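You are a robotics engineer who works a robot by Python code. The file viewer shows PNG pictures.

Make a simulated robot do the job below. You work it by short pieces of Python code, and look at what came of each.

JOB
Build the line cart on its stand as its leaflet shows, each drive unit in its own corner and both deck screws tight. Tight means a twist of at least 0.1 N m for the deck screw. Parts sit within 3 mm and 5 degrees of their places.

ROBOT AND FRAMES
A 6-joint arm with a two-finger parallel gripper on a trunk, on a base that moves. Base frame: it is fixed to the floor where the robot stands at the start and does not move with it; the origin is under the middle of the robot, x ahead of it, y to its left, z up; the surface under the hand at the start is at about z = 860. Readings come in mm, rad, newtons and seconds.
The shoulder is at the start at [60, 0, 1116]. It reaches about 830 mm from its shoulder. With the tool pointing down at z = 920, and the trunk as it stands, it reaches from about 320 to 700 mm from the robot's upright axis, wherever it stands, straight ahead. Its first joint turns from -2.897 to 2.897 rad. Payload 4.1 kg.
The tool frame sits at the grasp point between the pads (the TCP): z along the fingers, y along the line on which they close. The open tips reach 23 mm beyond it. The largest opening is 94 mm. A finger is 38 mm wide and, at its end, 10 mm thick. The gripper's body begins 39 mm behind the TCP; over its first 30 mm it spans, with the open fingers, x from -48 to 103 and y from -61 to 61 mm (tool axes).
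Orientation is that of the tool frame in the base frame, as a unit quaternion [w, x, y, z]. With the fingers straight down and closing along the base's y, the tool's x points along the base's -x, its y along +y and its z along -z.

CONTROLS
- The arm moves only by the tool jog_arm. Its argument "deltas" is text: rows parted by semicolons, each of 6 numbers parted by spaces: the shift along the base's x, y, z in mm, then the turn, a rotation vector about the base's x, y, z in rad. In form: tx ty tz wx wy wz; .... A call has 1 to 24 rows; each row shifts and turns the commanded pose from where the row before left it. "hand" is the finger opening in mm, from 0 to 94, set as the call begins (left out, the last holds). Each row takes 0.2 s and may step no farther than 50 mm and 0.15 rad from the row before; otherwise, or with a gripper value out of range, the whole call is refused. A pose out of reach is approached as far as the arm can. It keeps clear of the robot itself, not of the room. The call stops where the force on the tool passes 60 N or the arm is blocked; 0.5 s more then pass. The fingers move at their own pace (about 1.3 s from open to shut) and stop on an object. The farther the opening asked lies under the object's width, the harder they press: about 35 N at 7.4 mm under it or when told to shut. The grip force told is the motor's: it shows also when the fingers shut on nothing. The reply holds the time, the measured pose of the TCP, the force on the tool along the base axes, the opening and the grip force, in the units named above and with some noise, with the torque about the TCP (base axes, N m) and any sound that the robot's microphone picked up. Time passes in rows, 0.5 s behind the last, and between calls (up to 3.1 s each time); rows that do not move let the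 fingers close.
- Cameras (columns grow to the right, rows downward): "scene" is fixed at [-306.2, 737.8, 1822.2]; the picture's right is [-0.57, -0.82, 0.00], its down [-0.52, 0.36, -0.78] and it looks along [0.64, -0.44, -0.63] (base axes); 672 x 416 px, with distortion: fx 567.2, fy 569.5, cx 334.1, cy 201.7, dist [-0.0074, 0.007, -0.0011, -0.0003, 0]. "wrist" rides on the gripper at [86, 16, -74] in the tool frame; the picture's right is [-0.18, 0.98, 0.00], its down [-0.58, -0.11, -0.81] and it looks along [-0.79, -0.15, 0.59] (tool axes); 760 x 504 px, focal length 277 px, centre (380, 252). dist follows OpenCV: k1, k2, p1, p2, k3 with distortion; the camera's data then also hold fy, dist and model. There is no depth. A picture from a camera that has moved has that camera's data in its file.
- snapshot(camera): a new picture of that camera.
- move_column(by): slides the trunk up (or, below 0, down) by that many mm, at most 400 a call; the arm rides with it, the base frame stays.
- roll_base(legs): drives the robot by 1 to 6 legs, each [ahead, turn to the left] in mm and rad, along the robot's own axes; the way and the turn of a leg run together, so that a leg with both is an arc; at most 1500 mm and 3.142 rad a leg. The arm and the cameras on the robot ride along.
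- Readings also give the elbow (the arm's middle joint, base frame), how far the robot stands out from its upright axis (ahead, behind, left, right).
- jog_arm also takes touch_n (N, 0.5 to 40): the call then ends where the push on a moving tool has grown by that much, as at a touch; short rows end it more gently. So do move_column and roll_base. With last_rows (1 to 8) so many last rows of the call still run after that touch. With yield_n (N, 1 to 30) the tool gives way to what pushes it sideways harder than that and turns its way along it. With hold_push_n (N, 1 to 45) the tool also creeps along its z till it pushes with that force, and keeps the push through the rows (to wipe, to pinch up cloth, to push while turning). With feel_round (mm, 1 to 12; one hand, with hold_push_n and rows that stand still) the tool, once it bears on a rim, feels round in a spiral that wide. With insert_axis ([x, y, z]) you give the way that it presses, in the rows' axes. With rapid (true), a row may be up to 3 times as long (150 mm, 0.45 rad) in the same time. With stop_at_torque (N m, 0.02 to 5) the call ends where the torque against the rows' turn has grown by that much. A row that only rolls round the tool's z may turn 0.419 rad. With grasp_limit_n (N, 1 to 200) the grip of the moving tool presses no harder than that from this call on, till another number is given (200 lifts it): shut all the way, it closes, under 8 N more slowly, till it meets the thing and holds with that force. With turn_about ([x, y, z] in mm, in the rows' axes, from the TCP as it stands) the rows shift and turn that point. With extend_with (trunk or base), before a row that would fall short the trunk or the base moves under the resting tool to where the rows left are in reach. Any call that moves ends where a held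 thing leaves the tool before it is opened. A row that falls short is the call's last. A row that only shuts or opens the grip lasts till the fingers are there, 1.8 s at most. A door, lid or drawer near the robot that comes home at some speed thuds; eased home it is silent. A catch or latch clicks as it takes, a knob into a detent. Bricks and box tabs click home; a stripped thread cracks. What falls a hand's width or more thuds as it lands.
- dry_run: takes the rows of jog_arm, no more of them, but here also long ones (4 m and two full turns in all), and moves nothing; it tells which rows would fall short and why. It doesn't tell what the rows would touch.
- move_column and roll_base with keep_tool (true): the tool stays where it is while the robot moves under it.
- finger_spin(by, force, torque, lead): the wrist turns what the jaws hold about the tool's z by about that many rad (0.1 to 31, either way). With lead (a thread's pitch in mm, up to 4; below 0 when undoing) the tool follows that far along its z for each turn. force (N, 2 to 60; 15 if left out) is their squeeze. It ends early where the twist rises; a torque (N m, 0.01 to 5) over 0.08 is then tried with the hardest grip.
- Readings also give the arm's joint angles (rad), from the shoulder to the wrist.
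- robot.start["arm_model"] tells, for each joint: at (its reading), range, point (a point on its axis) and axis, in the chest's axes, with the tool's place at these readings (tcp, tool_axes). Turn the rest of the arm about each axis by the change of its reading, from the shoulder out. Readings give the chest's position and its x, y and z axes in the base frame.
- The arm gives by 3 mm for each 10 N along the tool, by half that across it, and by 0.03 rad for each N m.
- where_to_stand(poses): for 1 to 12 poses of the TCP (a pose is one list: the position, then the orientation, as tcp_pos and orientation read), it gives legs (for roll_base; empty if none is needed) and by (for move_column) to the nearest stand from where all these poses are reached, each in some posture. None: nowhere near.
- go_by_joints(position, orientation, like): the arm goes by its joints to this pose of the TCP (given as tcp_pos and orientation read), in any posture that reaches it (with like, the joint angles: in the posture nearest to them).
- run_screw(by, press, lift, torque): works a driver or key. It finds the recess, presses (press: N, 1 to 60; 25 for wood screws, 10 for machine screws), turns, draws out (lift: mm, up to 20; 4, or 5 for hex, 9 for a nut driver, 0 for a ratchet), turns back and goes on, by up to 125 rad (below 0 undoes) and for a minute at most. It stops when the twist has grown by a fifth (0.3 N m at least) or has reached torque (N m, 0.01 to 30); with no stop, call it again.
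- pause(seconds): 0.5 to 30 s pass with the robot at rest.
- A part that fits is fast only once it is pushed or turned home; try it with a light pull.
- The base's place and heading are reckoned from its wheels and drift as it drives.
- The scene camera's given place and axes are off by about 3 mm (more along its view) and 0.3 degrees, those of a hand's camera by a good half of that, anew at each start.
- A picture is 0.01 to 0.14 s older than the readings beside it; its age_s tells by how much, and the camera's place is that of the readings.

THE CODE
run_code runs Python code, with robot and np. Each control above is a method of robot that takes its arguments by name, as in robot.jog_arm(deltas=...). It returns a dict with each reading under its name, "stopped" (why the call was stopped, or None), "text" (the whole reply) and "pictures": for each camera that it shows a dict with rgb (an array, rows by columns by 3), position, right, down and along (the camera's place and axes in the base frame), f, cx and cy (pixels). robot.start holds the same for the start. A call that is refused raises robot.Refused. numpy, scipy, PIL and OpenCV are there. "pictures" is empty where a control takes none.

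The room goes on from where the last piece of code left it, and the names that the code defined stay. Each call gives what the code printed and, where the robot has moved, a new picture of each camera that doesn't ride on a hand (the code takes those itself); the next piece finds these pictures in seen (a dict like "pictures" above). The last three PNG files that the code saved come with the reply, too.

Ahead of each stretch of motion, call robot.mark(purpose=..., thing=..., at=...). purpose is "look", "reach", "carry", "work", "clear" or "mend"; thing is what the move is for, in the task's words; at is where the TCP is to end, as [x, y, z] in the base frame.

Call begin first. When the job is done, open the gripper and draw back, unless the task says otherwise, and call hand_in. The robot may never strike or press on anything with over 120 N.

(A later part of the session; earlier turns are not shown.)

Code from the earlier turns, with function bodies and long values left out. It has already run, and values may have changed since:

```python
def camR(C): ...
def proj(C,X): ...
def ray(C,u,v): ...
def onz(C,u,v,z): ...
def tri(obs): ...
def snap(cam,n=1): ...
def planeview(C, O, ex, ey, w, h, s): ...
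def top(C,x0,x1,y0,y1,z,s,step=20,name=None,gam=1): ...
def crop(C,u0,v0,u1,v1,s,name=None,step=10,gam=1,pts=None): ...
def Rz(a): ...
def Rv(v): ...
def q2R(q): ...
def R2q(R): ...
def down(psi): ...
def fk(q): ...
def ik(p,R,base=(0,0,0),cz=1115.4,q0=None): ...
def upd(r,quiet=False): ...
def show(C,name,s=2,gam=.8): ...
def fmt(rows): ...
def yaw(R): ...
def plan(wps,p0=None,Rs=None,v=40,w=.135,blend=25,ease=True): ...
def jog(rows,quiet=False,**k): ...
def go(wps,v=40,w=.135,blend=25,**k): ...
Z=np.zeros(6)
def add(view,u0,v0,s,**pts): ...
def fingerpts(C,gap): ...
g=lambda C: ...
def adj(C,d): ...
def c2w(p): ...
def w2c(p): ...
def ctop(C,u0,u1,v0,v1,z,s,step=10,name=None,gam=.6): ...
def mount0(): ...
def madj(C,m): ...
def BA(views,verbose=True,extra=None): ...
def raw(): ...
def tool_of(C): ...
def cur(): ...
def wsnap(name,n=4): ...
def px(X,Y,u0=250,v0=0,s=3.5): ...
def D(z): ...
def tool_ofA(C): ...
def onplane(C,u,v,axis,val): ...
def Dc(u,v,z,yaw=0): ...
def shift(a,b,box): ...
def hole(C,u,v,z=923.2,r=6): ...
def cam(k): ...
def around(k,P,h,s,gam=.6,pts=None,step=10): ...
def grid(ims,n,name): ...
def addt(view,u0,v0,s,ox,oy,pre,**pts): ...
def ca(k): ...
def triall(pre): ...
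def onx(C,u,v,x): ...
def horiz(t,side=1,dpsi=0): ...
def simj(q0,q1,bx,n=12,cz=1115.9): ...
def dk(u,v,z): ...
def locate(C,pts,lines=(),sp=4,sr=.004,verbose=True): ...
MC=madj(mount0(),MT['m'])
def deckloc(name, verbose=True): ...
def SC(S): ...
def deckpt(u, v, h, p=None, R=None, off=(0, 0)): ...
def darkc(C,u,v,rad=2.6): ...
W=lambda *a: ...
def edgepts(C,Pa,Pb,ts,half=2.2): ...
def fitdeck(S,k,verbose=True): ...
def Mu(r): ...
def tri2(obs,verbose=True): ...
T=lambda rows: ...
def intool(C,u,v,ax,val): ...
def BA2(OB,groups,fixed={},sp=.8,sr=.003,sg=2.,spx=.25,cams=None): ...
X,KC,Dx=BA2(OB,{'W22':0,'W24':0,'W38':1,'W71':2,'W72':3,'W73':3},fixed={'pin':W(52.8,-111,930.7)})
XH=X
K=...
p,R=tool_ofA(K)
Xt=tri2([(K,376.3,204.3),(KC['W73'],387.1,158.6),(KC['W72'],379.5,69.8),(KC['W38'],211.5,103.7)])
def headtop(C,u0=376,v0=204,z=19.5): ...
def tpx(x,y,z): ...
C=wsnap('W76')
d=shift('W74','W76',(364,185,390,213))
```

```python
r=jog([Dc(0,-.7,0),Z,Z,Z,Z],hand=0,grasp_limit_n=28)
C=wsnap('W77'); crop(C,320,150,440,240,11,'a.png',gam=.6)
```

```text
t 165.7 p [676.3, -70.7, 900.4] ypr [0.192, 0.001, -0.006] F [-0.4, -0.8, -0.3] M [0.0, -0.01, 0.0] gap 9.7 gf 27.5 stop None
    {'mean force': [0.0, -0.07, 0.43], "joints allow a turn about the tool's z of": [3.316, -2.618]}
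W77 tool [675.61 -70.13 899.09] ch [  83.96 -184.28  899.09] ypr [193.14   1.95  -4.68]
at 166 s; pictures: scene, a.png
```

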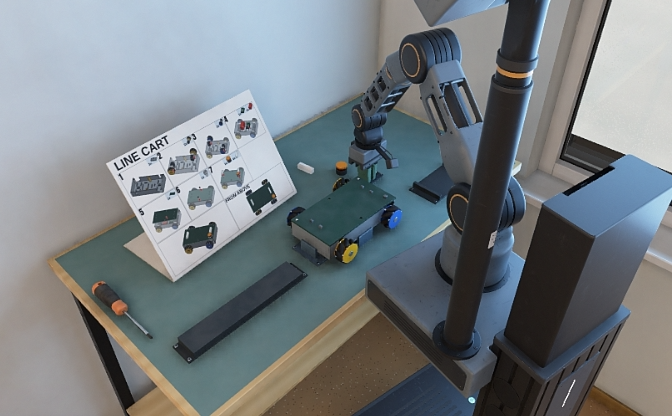

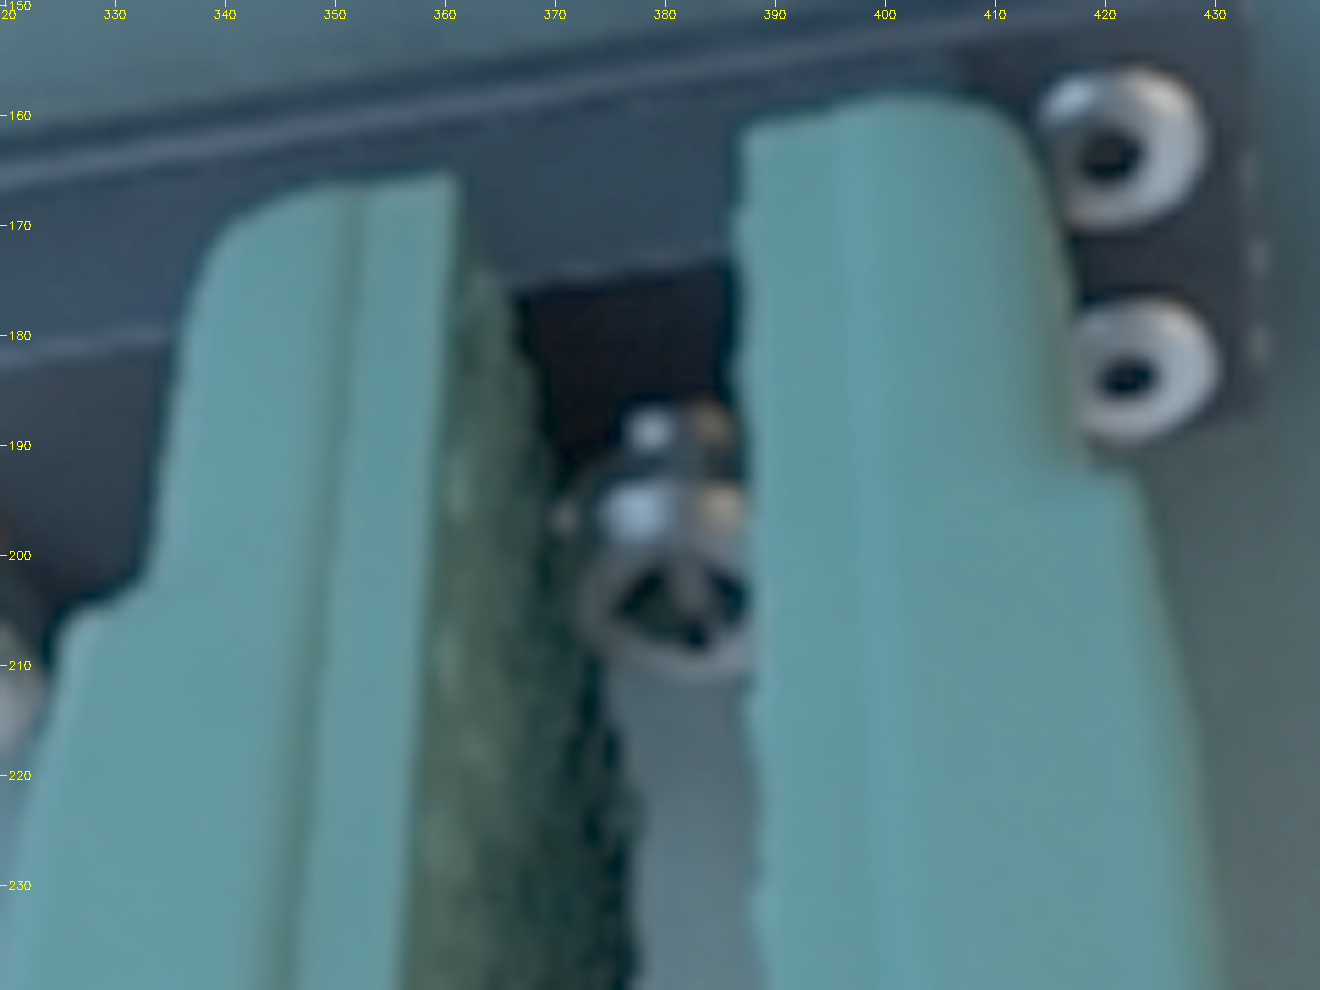

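```python
robot.mark(purpose='carry',thing='deck screw',at=[float(x) for x in c2w([53.3,0,960])])
r=jog([D(4),D(6),D(10),D(20)])
C=wsnap('W78'); crop(C,340,150,420,230,14,'a.png',gam=.6); show(C,'b.png')
```

```text
t 166.9 p [676.6, -69.6, 939.7] ypr [0.192, 0.001, -0.006] F [-0.5, 0.5, -0.4] M [-0.01, -0.02, 0.01] gap 9.7 gf 27.1 stop None
    {"joints allow a turn about the tool's z of": [3.316, -2.618]}
W78 tool [675.86 -69.16 939.47] ch [  84.39 -183.37  939.47] ypr [192.25  -0.11  -4.38]
at 167 s; pictures: scene, a.png, b.png
```

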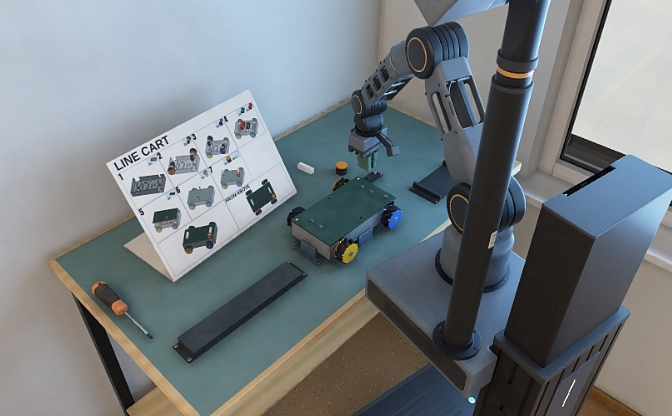

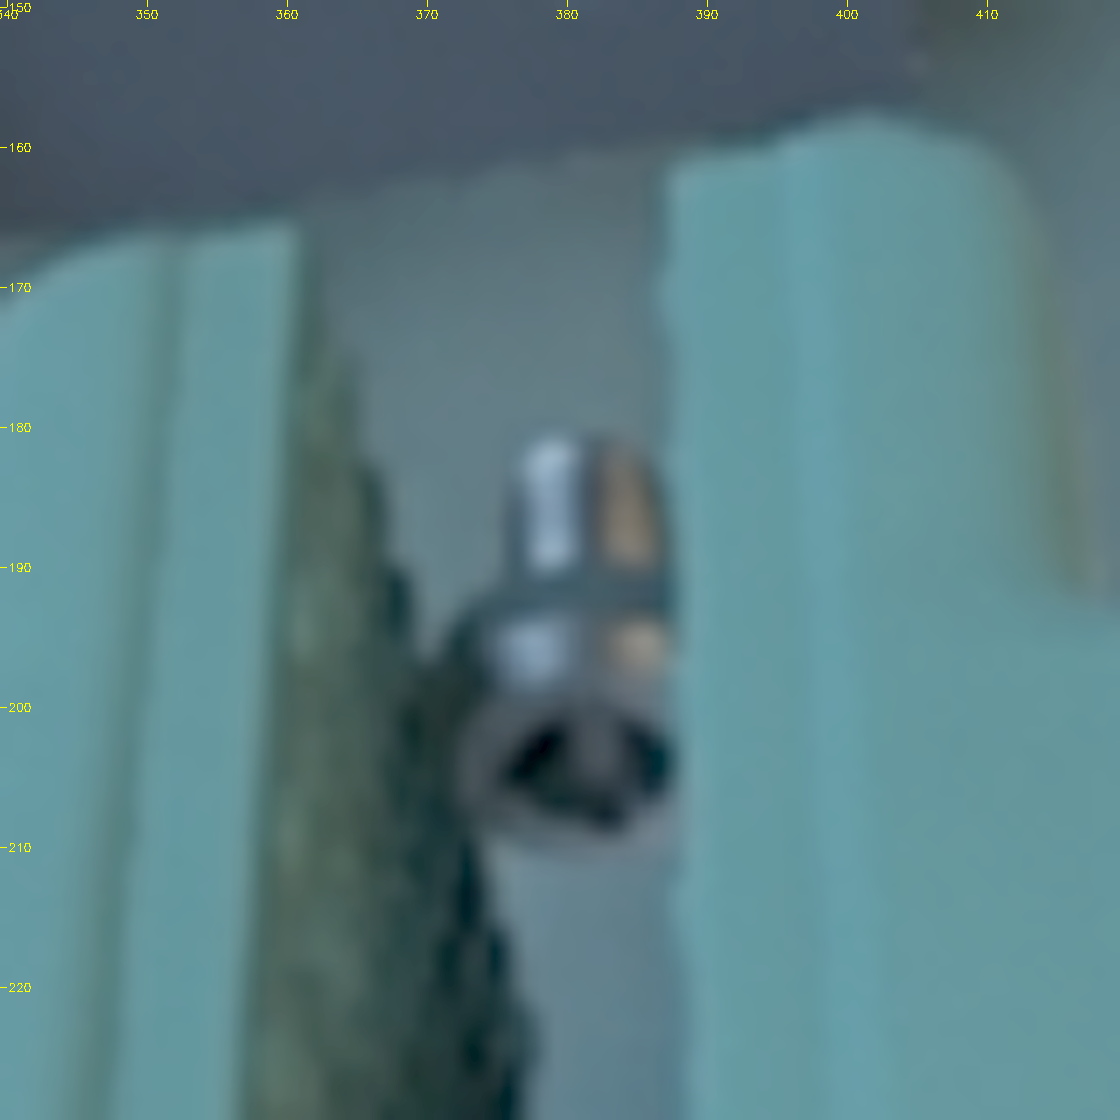

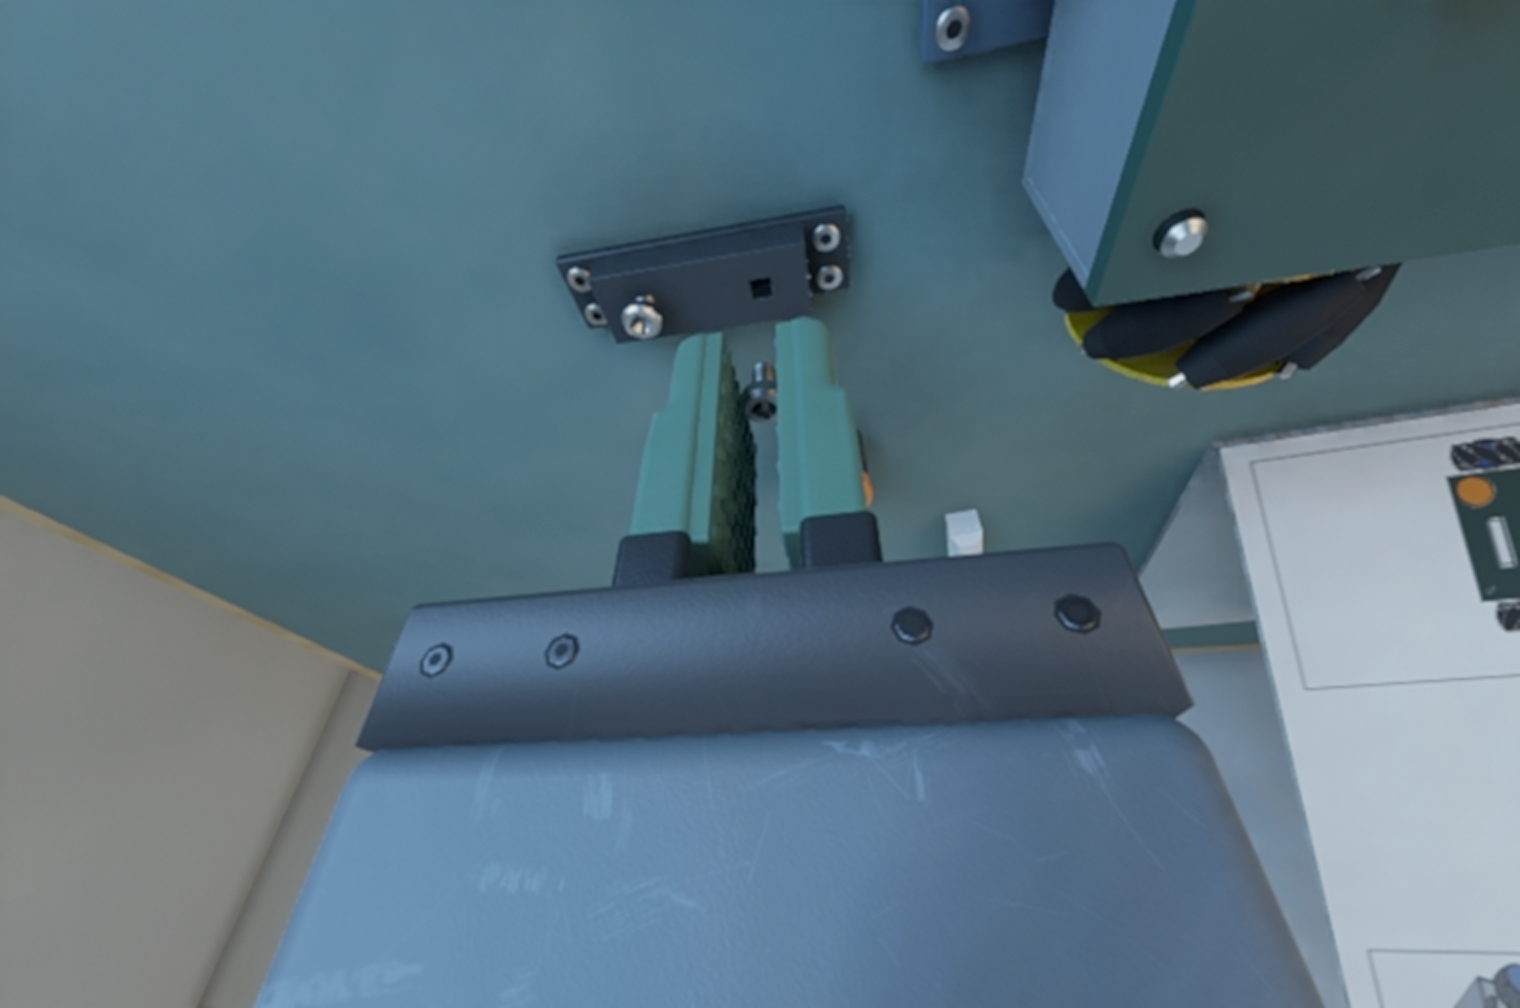

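```python
print(intool(C,381.3,180.4,0,2.4), intool(C,382.2,204.2,2,18.2))
r=go([(c2w([82,-172,990]),down(.19)),(c2w([55,-15,990]),down(.19)),(c2w([53.3,-1,972]),down(.19))],v=40)
C=wsnap('W79'); crop(C,340,140,420,220,14,'a.png',gam=.6); show(C,'b.png')
```

```text
[ 2.4   0.06 31.01] [-0.84 -0.14 18.2 ]
t 168.9 p [608.1, 102.5, 972.5] ypr [0.194, 0.004, 0.002] F [0.9, 0.0, -0.2] M [0.02, -0.01, 0.01] gap 9.7 gf 27.2 stop None
    {"joints allow a turn about the tool's z of": [2.967, -2.967]}
W79 tool [607.12 100.88 972.82] ch [ 49.36  -3.35 972.82] ypr [190.83   5.26   0.03]
at 169 s; pictures: scene, a.png, b.png
```

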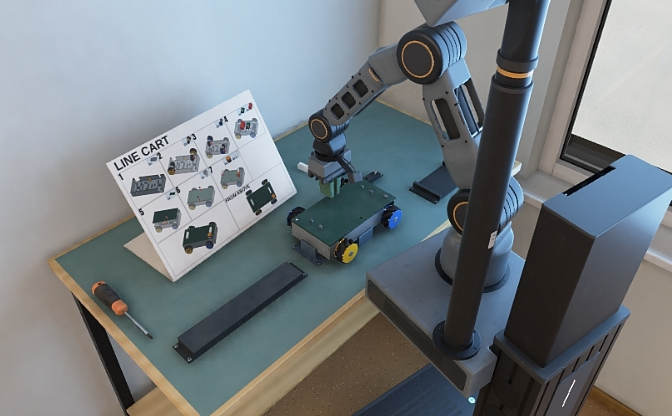

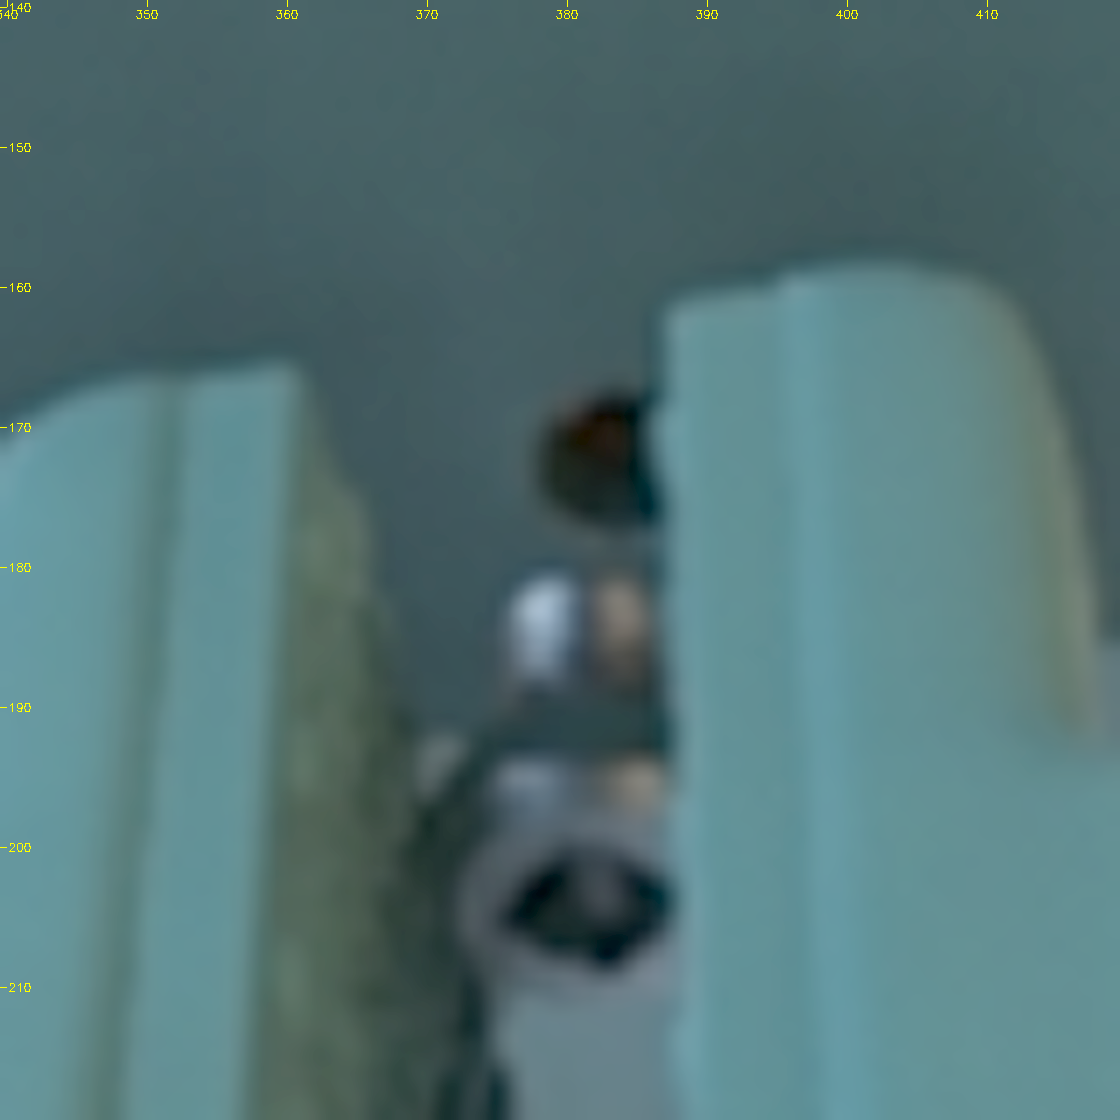

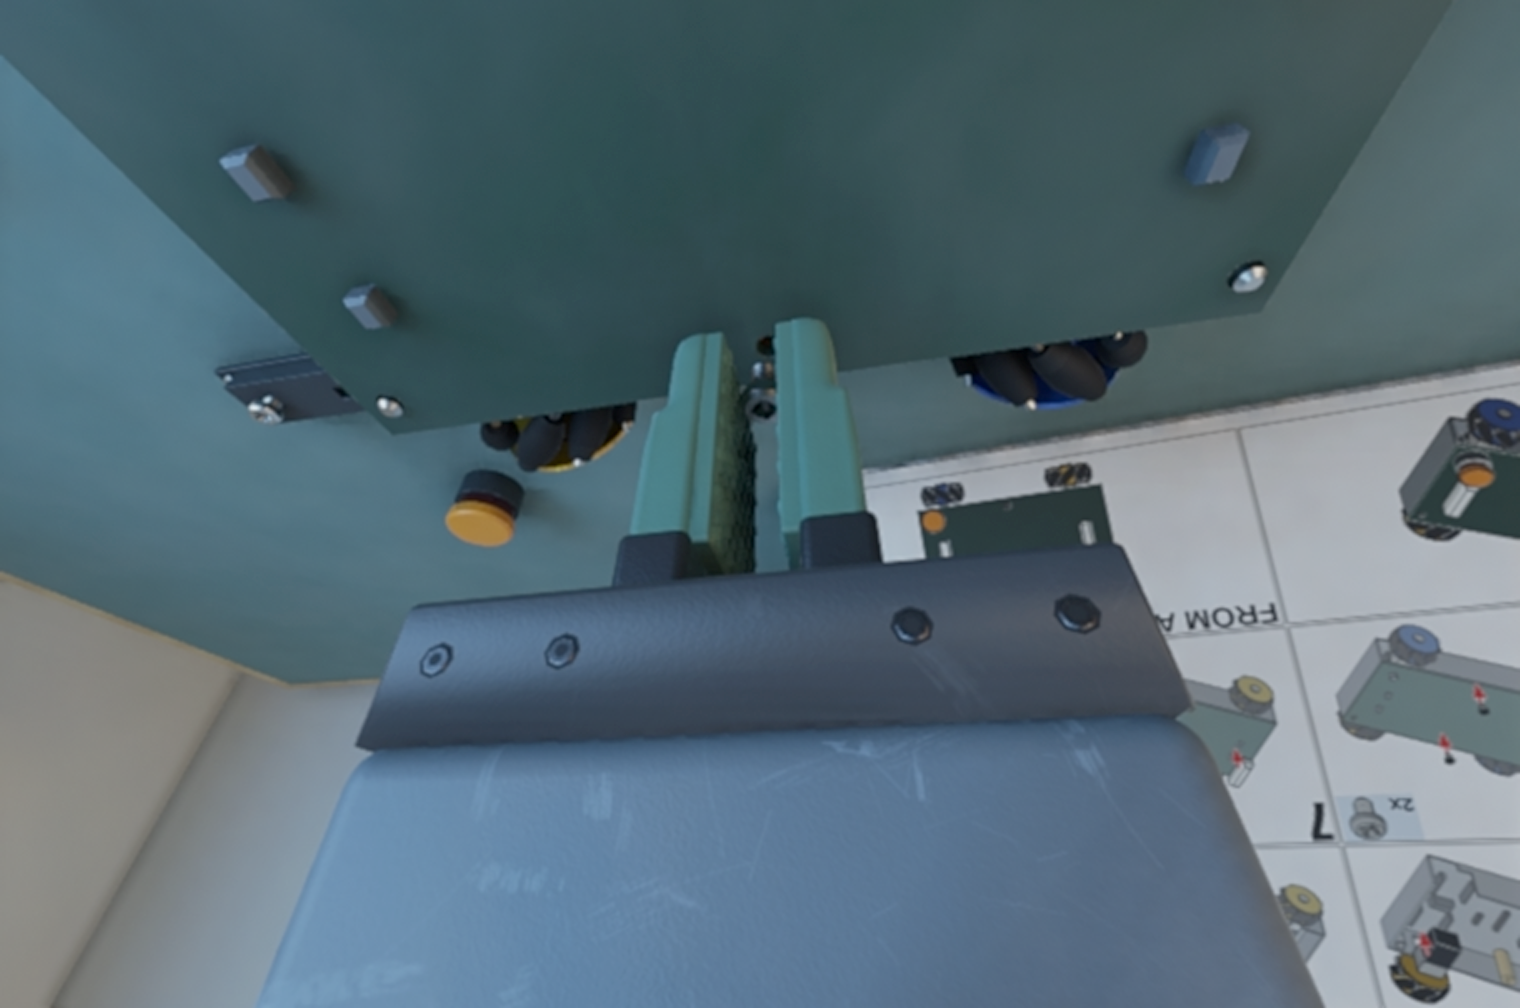

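```python
grid([crop(C,180,190,215,225,20,gam=.6,step=5),crop(C,605,125,640,160,20,gam=.6,step=5)],2,'a.png')
for z in (927,928,929): print(z,[w2c(onz(C,*uv,z)) for uv in [(631.7,155.3),(196.3,217),(384.2,172.4)]])
```

```text
927 [array([ 66.54, 120.13, 927.  ]), array([  65.66, -125.66,  927.  ]), array([ 53.93,  -3.14, 927.  ])]
928 [array([ 65.68, 119.24, 928.  ]), array([  64.81, -124.52,  928.  ]), array([ 53.17,  -3.02, 928.  ])]
929 [array([ 64.82, 118.35, 929.  ]), array([  63.96, -123.39,  929.  ]), array([ 52.42,  -2.89, 929.  ])]
at 169 s; pictures: a.png
```

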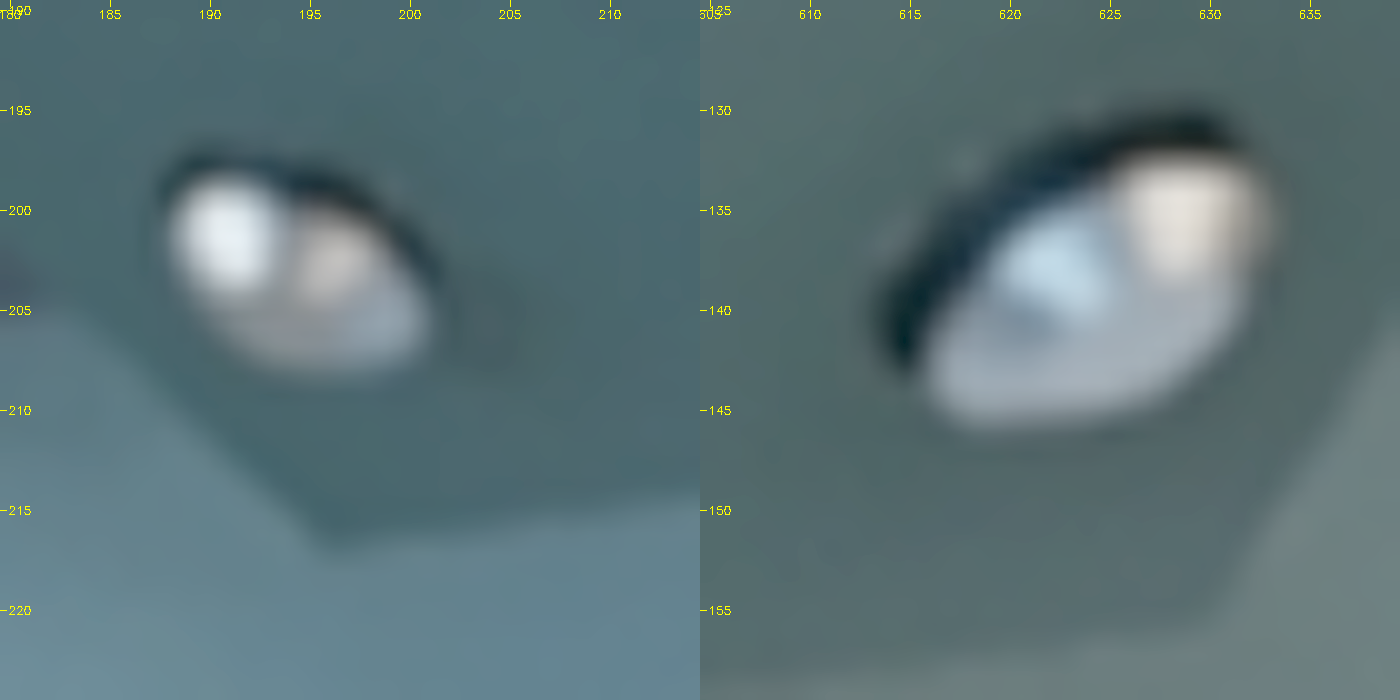

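```python
print(intool(C,384.2,172.4,2,44))
r=jog([Dc(2.2,.5,-5),Dc(.8,.2,-3.5)])
C=wsnap('W80',8); crop(C,350,150,410,220,16,'a.png',gam=.6,step=5)
grid([crop(C,170,195,215,240,15,gam=.6,step=5),crop(C,615,135,660,180,15,gam=.6,step=5)],2,'b.png')
```

```text
[-3.22  0.59 44.  ]
t 169.7 p [612.1, 103.7, 963.0] ypr [0.194, 0.004, 0.002] F [-0.7, -0.9, 0.3] M [0.0, 0.0, -0.01] gap 9.7 gf 27.1 stop None
    {"joints allow a turn about the tool's z of": [2.967, -2.967]}
W80 tool [611.48 103.52 961.59] ch [ 54.15  -1.58 961.59] ypr [192.13   5.71   0.62]
at 170 s; pictures: scene, a.png, b.png
```

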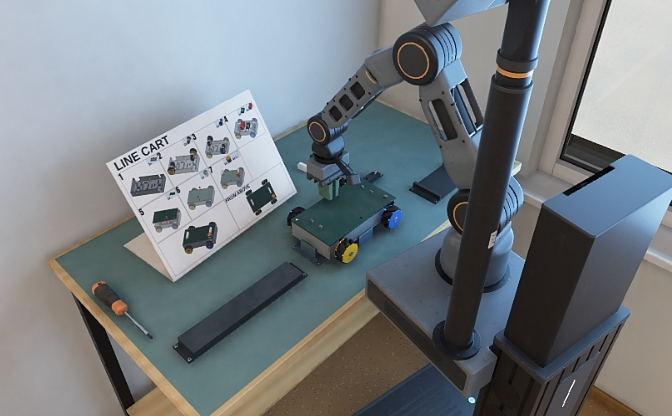

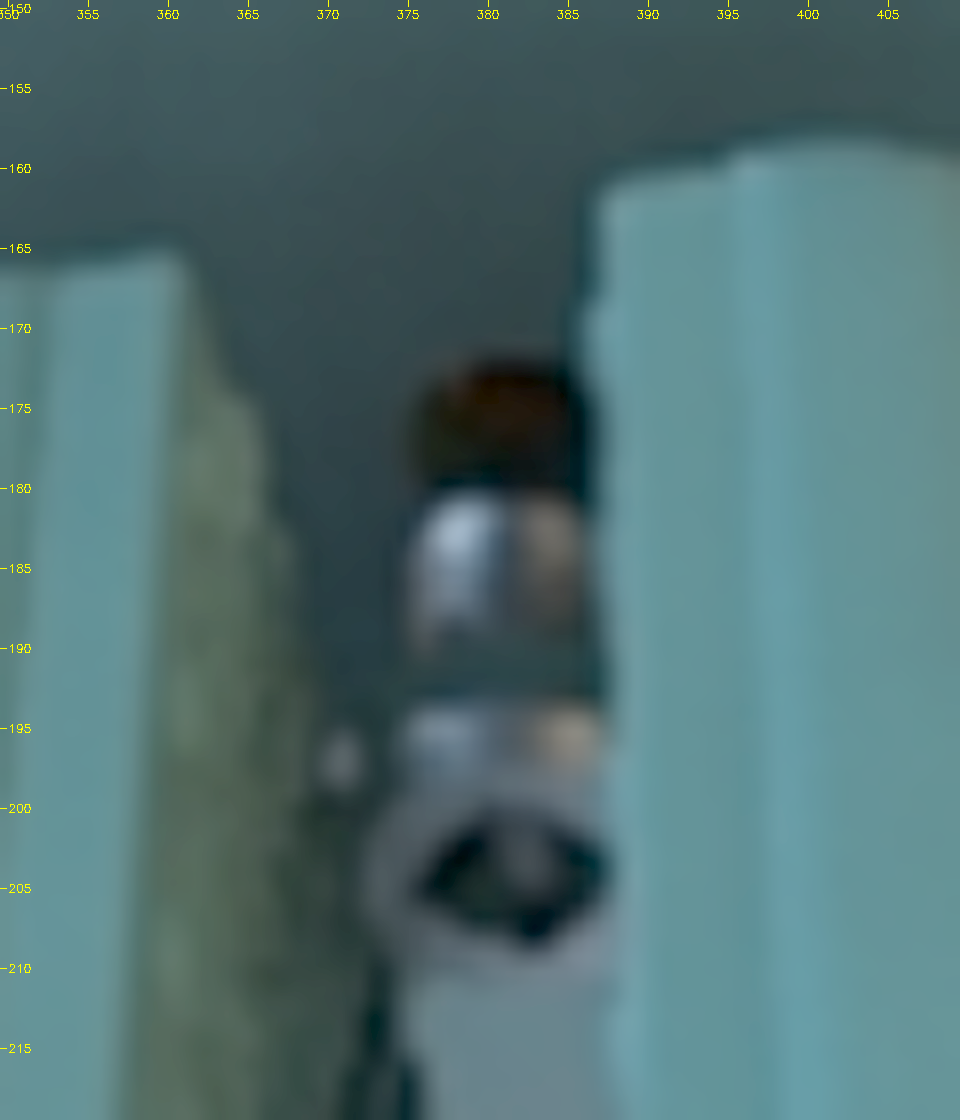

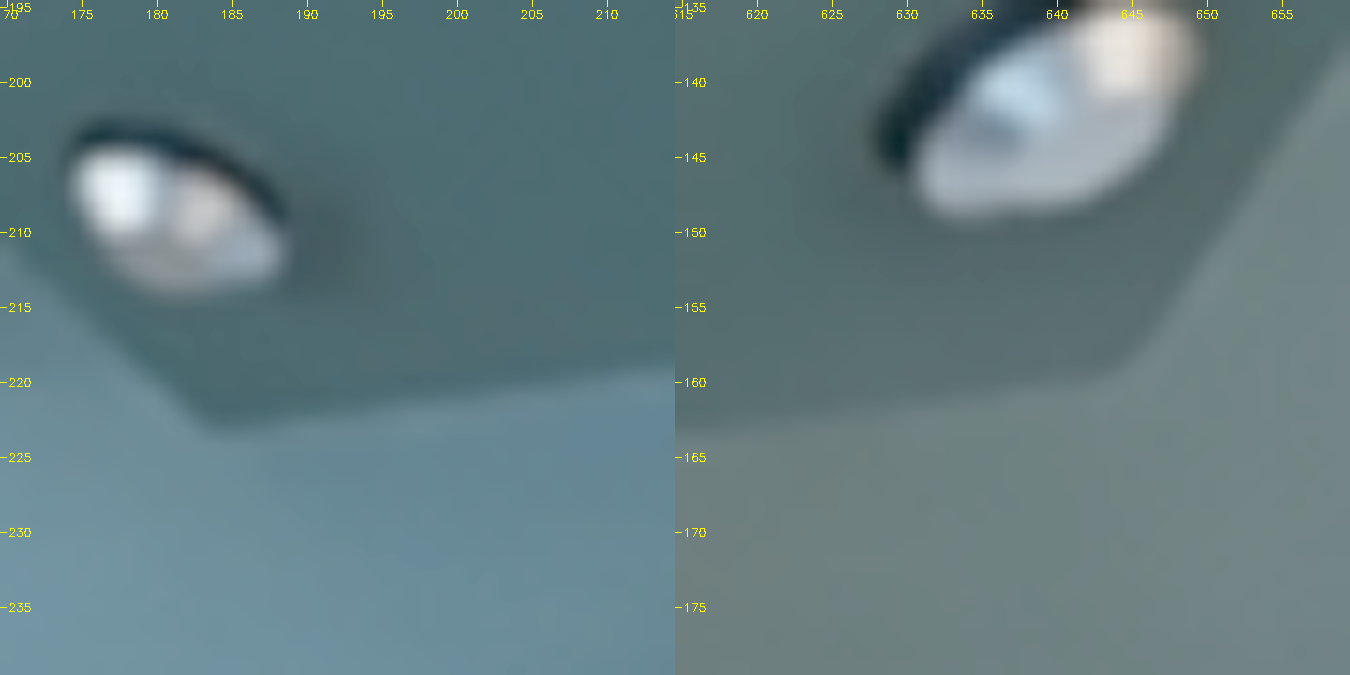

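```python
def deckz(C,FR,FL,wd):
    a,b=onz(C,*FR,928),onz(C,*FL,928); w0=np.linalg.norm(a-b); h=C['position'][2]-928
    return C['position'][2]-h*wd/w0
for wd in (240,241,242):
  for k,FR,FL,H in [('W79',(195.7,217.8),(630.3,156),(384.2,172.4)),('W80',(183.2,223.7),(645,159.6),(381.7,176.9))]:
    Ck=cam(k); z=deckz(Ck,FR,FL,wd); p,R=tool_ofA(Ck)
    print(wd,k,round(z,2),R.T@(onz(Ck,*H,z)-p))
print([intool(C,381.0,184.6,2,z) for z in (30,31,32)])
```

```text
240 W79 930.06 [-2.48  0.72 43.03]
240 W80 927.83 [ 2.01  0.19 34.04]
241 W79 929.57 [-2.85  0.65 43.52]
241 W80 927.37 [ 1.66  0.13 34.49]
242 W79 929.07 [-3.23  0.59 44.01]
242 W80 926.91 [ 1.3   0.07 34.95]
[array([ 0.75, -0.39, 30.  ]), array([-0.08, -0.54, 31.  ]), array([-0.91, -0.69, 32.  ])]
at 170 s; pictures: none, as the robot has not moved
```

```python
def track(k0,k1,uv,h=9):
    return np.array(uv)+shift(k0,k1,(int(uv[0]-h),int(uv[1]-h),int(uv[0]+h),int(uv[1]+h)))
def holeF(k,ref='W80',wd=241):
    Ck=cam(k)
    FR=np.array((183.2,223.7))+shift(ref,k,(170,198,195,228)); FL=np.array((645,159.6))+shift(ref,k,(622,128,655,165))
    z=deckz(Ck,FR,FL,wd); p,R=tool_ofA(Ck)
    C8=cam('W80'); z8=deckz(C8,(183.2,223.7),(645,159.6),wd)
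    m8=(onz(C8,183.2,223.7,z8)+onz(C8,645,159.6,z8))/2; dh=onz(C8,381.7,176.9,z8)-m8
    return R.T@((onz(Ck,*FR,z)+onz(Ck,*FL,z))/2+dh-p)
r=jog([Dc(-1.9,.4,-.5)])
C=wsnap('W81',8); crop(C,350,150,410,220,16,'a.png',gam=.6,step=5)
print(holeF('W81'))
```

```text
t 170.3 p [611.3, 102.3, 962.4] ypr [0.194, 0.004, 0.002] F [-0.6, -0.6, -0.3] M [0.03, 0.02, 0.01] gap 9.7 gf 27.3 stop None
    {"joints allow a turn about the tool's z of": [2.793, -2.967]}
W81 tool [609.16 103.47 962.72] ch [ 51.86  -1.19 962.72] ypr [191.58   6.34   0.96]
[ 0.81 -0.5  34.83]
at 170 s; pictures: scene, a.png
```

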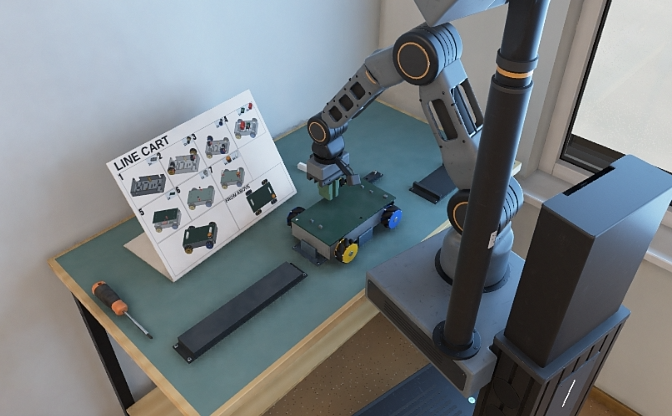

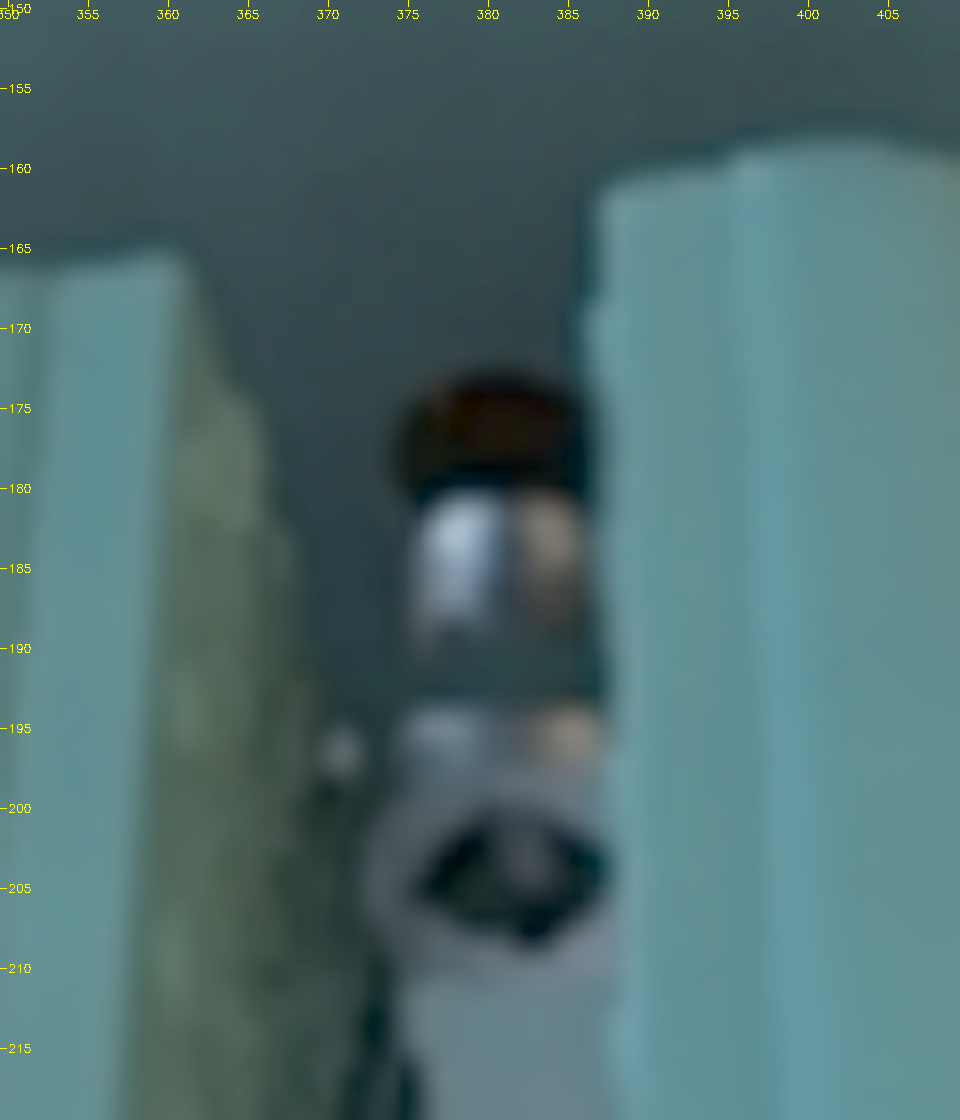

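```python
r=jog([Dc(-1.0,0,-1.2),D(-1.2)])
C=wsnap('W82',8); crop(C,350,150,410,220,16,'a.png',gam=.6,step=5)
print(holeF('W82'))
```

```text
t 171.0 p [609.7, 103.5, 962.2] ypr [0.194, 0.004, 0.002] F [-0.3, -0.2, -0.8] M [-0.01, 0.0, -0.01] gap 9.7 gf 27.3 stop None
    {"joints allow a turn about the tool's z of": [2.967, -2.967]}
W82 tool [610.17 103.28 961.45] ch [ 52.81  -1.57 961.45] ypr [191.48   6.07   1.15]
[-0.28  0.34 33.08]
at 171 s; pictures: scene, a.png
```

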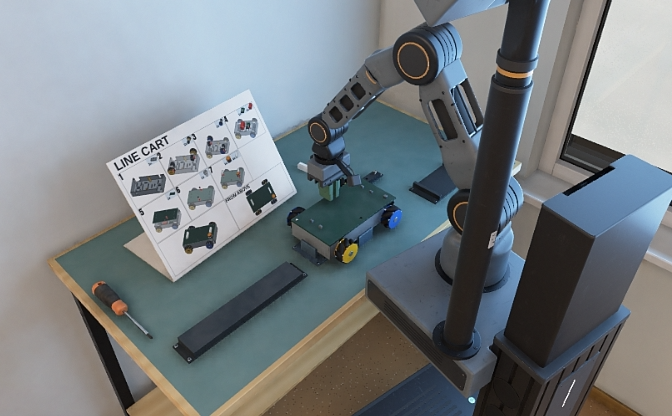

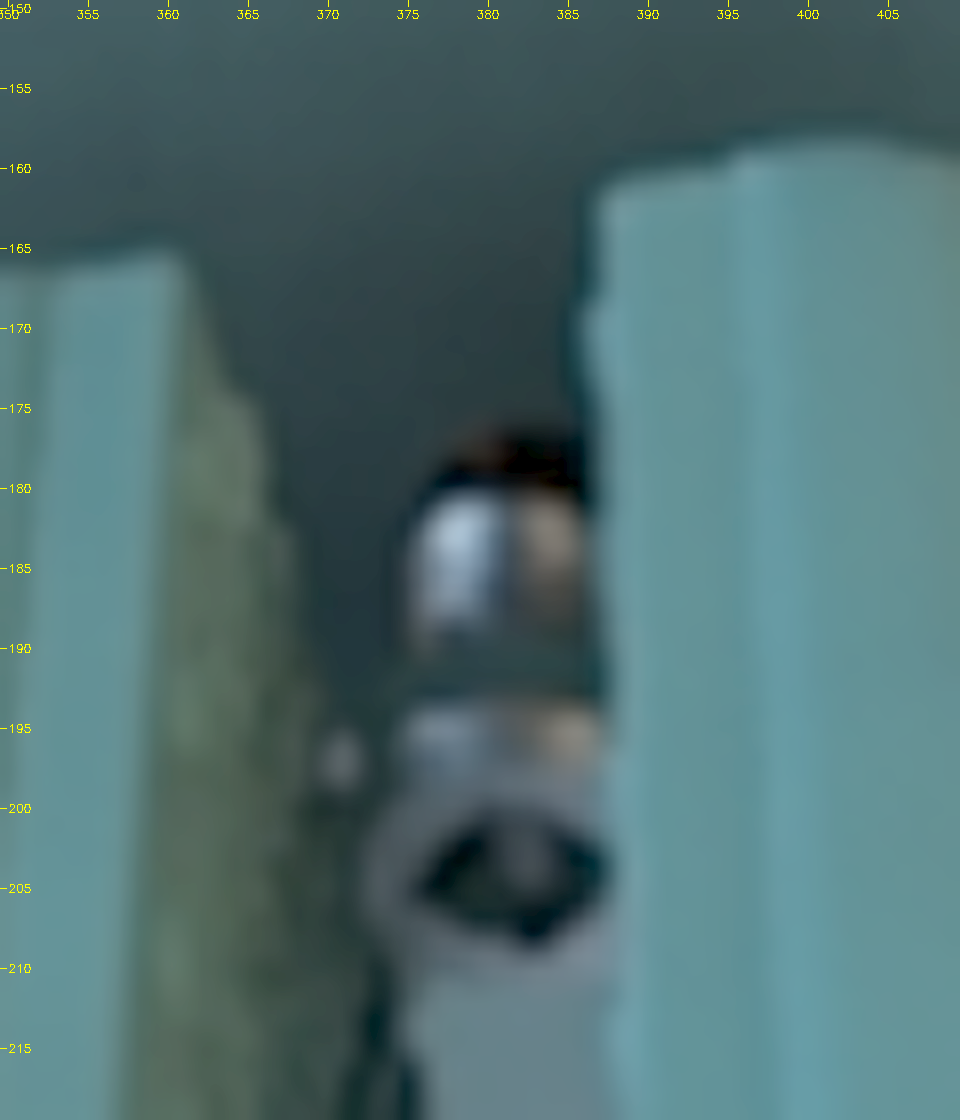

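```python
r=jog([Dc(0,.7,-.3)]+[D(-1.2)]*7,touch_n=3)
C=wsnap('W83',8); crop(C,350,150,410,220,16,'a.png',gam=.6,step=5)
print(holeF('W83'))
```

```text
t 173.0 p [609.2, 104.1, 954.5] ypr [0.194, 0.004, 0.002] F [0.1, 0.0, 0.8] M [-0.01, 0.01, 0.0] gap 9.7 gf 27.2 stop stopped in row 8: the force on the tool changed by as much as was asked; the commanded pose now lies on the row's line, as far along as the tool got
    {"joints allow a turn about the tool's z of": [2.793, -2.967], 'stopped in row 8': "the force on the tool changed by as much as was asked; the commanded pose now lies on the row's line, as far along as the tool got"}
STOPPED stopped in row 8: the force on the tool changed by as much as was asked; the commanded pose now lies on the row's line, as far along as the tool got
W83 tool [609.11 104.13 953.12] ch [ 51.94  -0.53 953.12] ypr [192.2    5.44   0.95]
[ 7.59 -5.16 31.49]
at 173 s; pictures: scene, a.png
```

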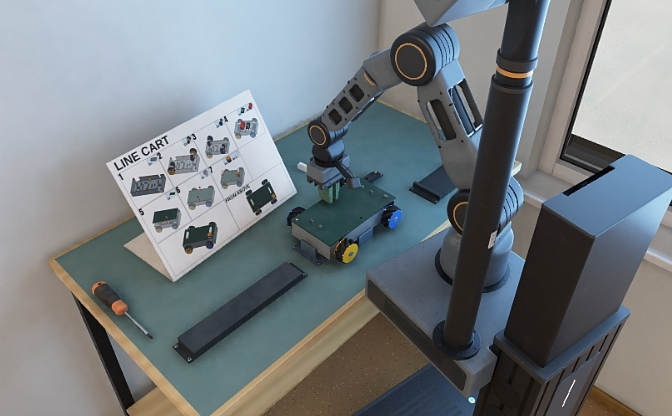

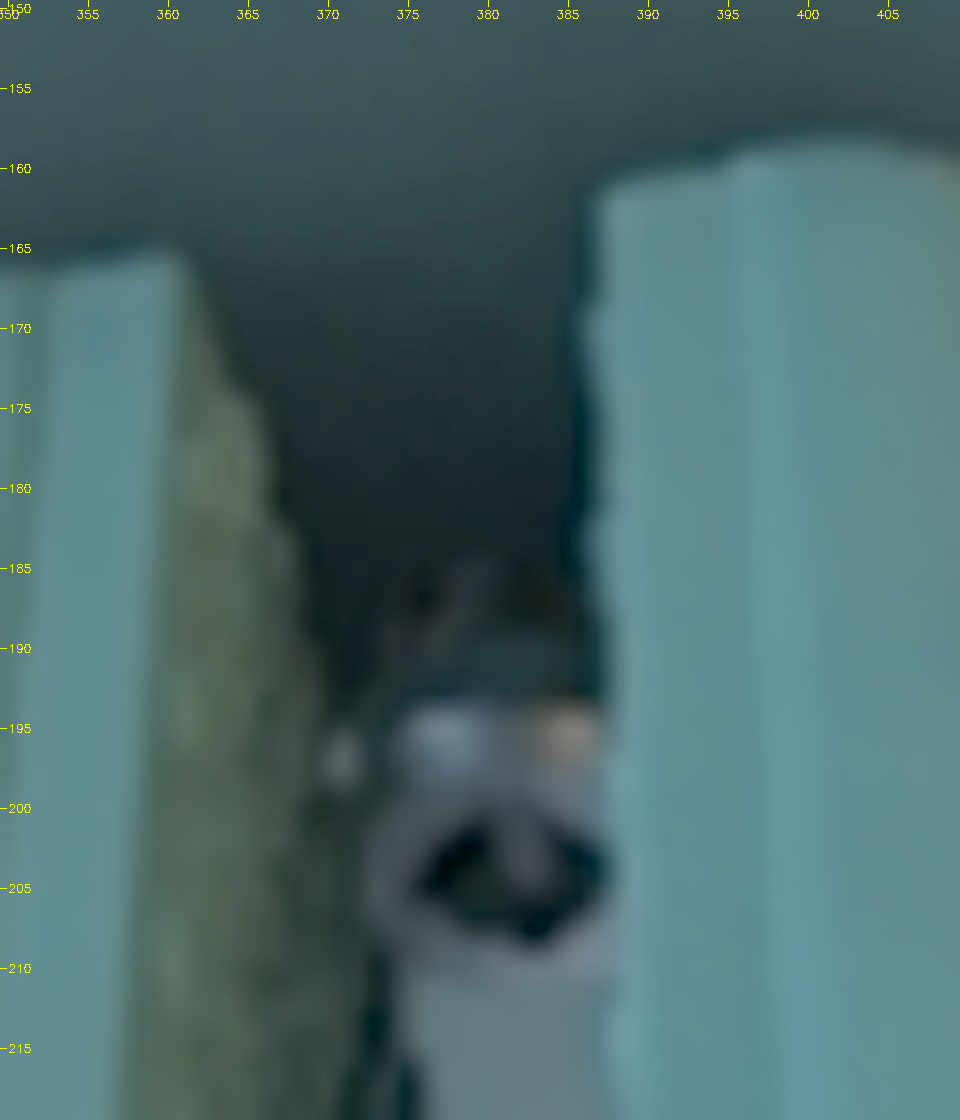

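```python
import cv2
def deckcorners(Ck,guess=None):
    # fit far edge and both end edges of the seated deck
    out={}
    z=928.3
    def line(a,b,ts,off=(0,0)):
        e=edgepts(Ck,W(a[0]+off[0],a[1]+off[1],z),W(b[0]+off[0],b[1]+off[1],z),ts,half=4)
        return e
    o=(0,-1.5)
    eL=line((20,120.5),(62,120.5),np.linspace(0,1,15),o); eR=line((0,-120.5),(30,-120.5),np.linspace(0,1,12),o)
    eF=np.r_[line((65,30),(65,48),np.linspace(0,1,8),o),line((65,102),(65,116),np.linspace(0,1,6),o),line((65,-102),(65,-116),np.linspace(0,1,6),o)]
    f=lambda e,z:np.array([w2c(onz(Ck,u,v,z)) for u,v in e])
    w0=np.median(f(eL,z)[:,1])-np.median(f(eR,z)[:,1]); h=Ck['position'][2]-z
    z=Ck['position'][2]-h*241/w0
    vc=(np.median(f(eL,z)[:,1])+np.median(f(eR,z)[:,1]))/2; F=f(eF,z); c=np.polyfit(F[:,1],F[:,0],1)
    p,R=tool_ofA(Ck)
    return R.T@(W(c[1]-12,vc,z)-p), np.std(F[:,0]-np.polyval(c,F[:,1])), np.std(f(eL,z)[:,1]), np.std(f(eR,z)[:,1])
for k in ('W79','W80','W81','W82','W83'): print(k,deckcorners(cam(k)))
robot.mark(purpose='work',thing='deck screw',at=[609.5,104.,951.5])
r=robot.finger_spin(by=6.3,force=15,lead=0.8,torque=0.05); print(r['text']); upd(r)
C=wsnap('W84',8); crop(C,350,150,410,220,16,'a.png',gam=.6,step=5); show(C,'b.png')
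```

```text
W79 (array([-3.41,  0.74, 44.09]), np.float64(0.27352910242857775), np.float64(0.10281517341702916), np.float64(0.1141218550831793))
W80 (array([ 1.23,  0.21, 34.83]), np.float64(0.19329494284976534), np.float64(0.06482010526508629), np.float64(0.1724737592179928))
W81 (array([ 0.21, -0.41, 35.23]), np.float64(0.04078805476484244), np.float64(0.09755758913310199), np.float64(0.38687293188842814))
W82 (array([-0.53,  0.39, 33.55]), np.float64(0.17989706177316284), np.float64(0.10340205723536809), np.float64(0.43648991680252863))
W83 (array([-0.65, -0.72, 26.44]), np.float64(0.8967126165355374), np.float64(0.10337845443103784), np.float64(0.12468073624597191))
t: 189.8
tcp_pos: [609.5, 103.4, 953.9]
orientation: [-0.002, -0.083, 0.997, 0.001]
contact_force: [0.1, 0.1, 0.0]
mean force: [0.21, -0.13, 0.3]
moment: [0.0, -0.02, 0.0]
finger_gap: 18.3
gripper_force: 0.1
joint angles: [-0.265, 0.454, 0.0, 2.054, 0.007, 0.635, 0.093]
elbow: [390.1, 44.0, 1382.5]
trunk travel left (down, up): [-546.0, 44.0]
robot x, y, heading: [163.4, -1.6, -0.002]
stands out: [497.0, 255.0, 277.0, 268.0]
chest position: [166.0, -1.1, 1115.6]
chest axes: [[1.0, -0.0031, 0.0], [0.0031, 1.0, -0.0001], [0.0, 0.0001, 1.0]]
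fingers rolled: 6.301
strokes: 4
t 189.8 p [609.5, 103.4, 953.9] ypr [0.166, 0.004, 0.002] F [0.1, 0.1, 0.0] M [0.0, -0.02, 0.0] gap 18.3 gf 0.1 stop None
    {'mean force': [0.21, -0.13, 0.3], 'fingers rolled': 6.301, 'strokes': 4}
W84 tool [608.48 103.31 953.15] ch [ 51.16  -1.21 953.15] ypr [165.79   1.62   1.87]
at 190 s; pictures: scene, a.png, b.png
```

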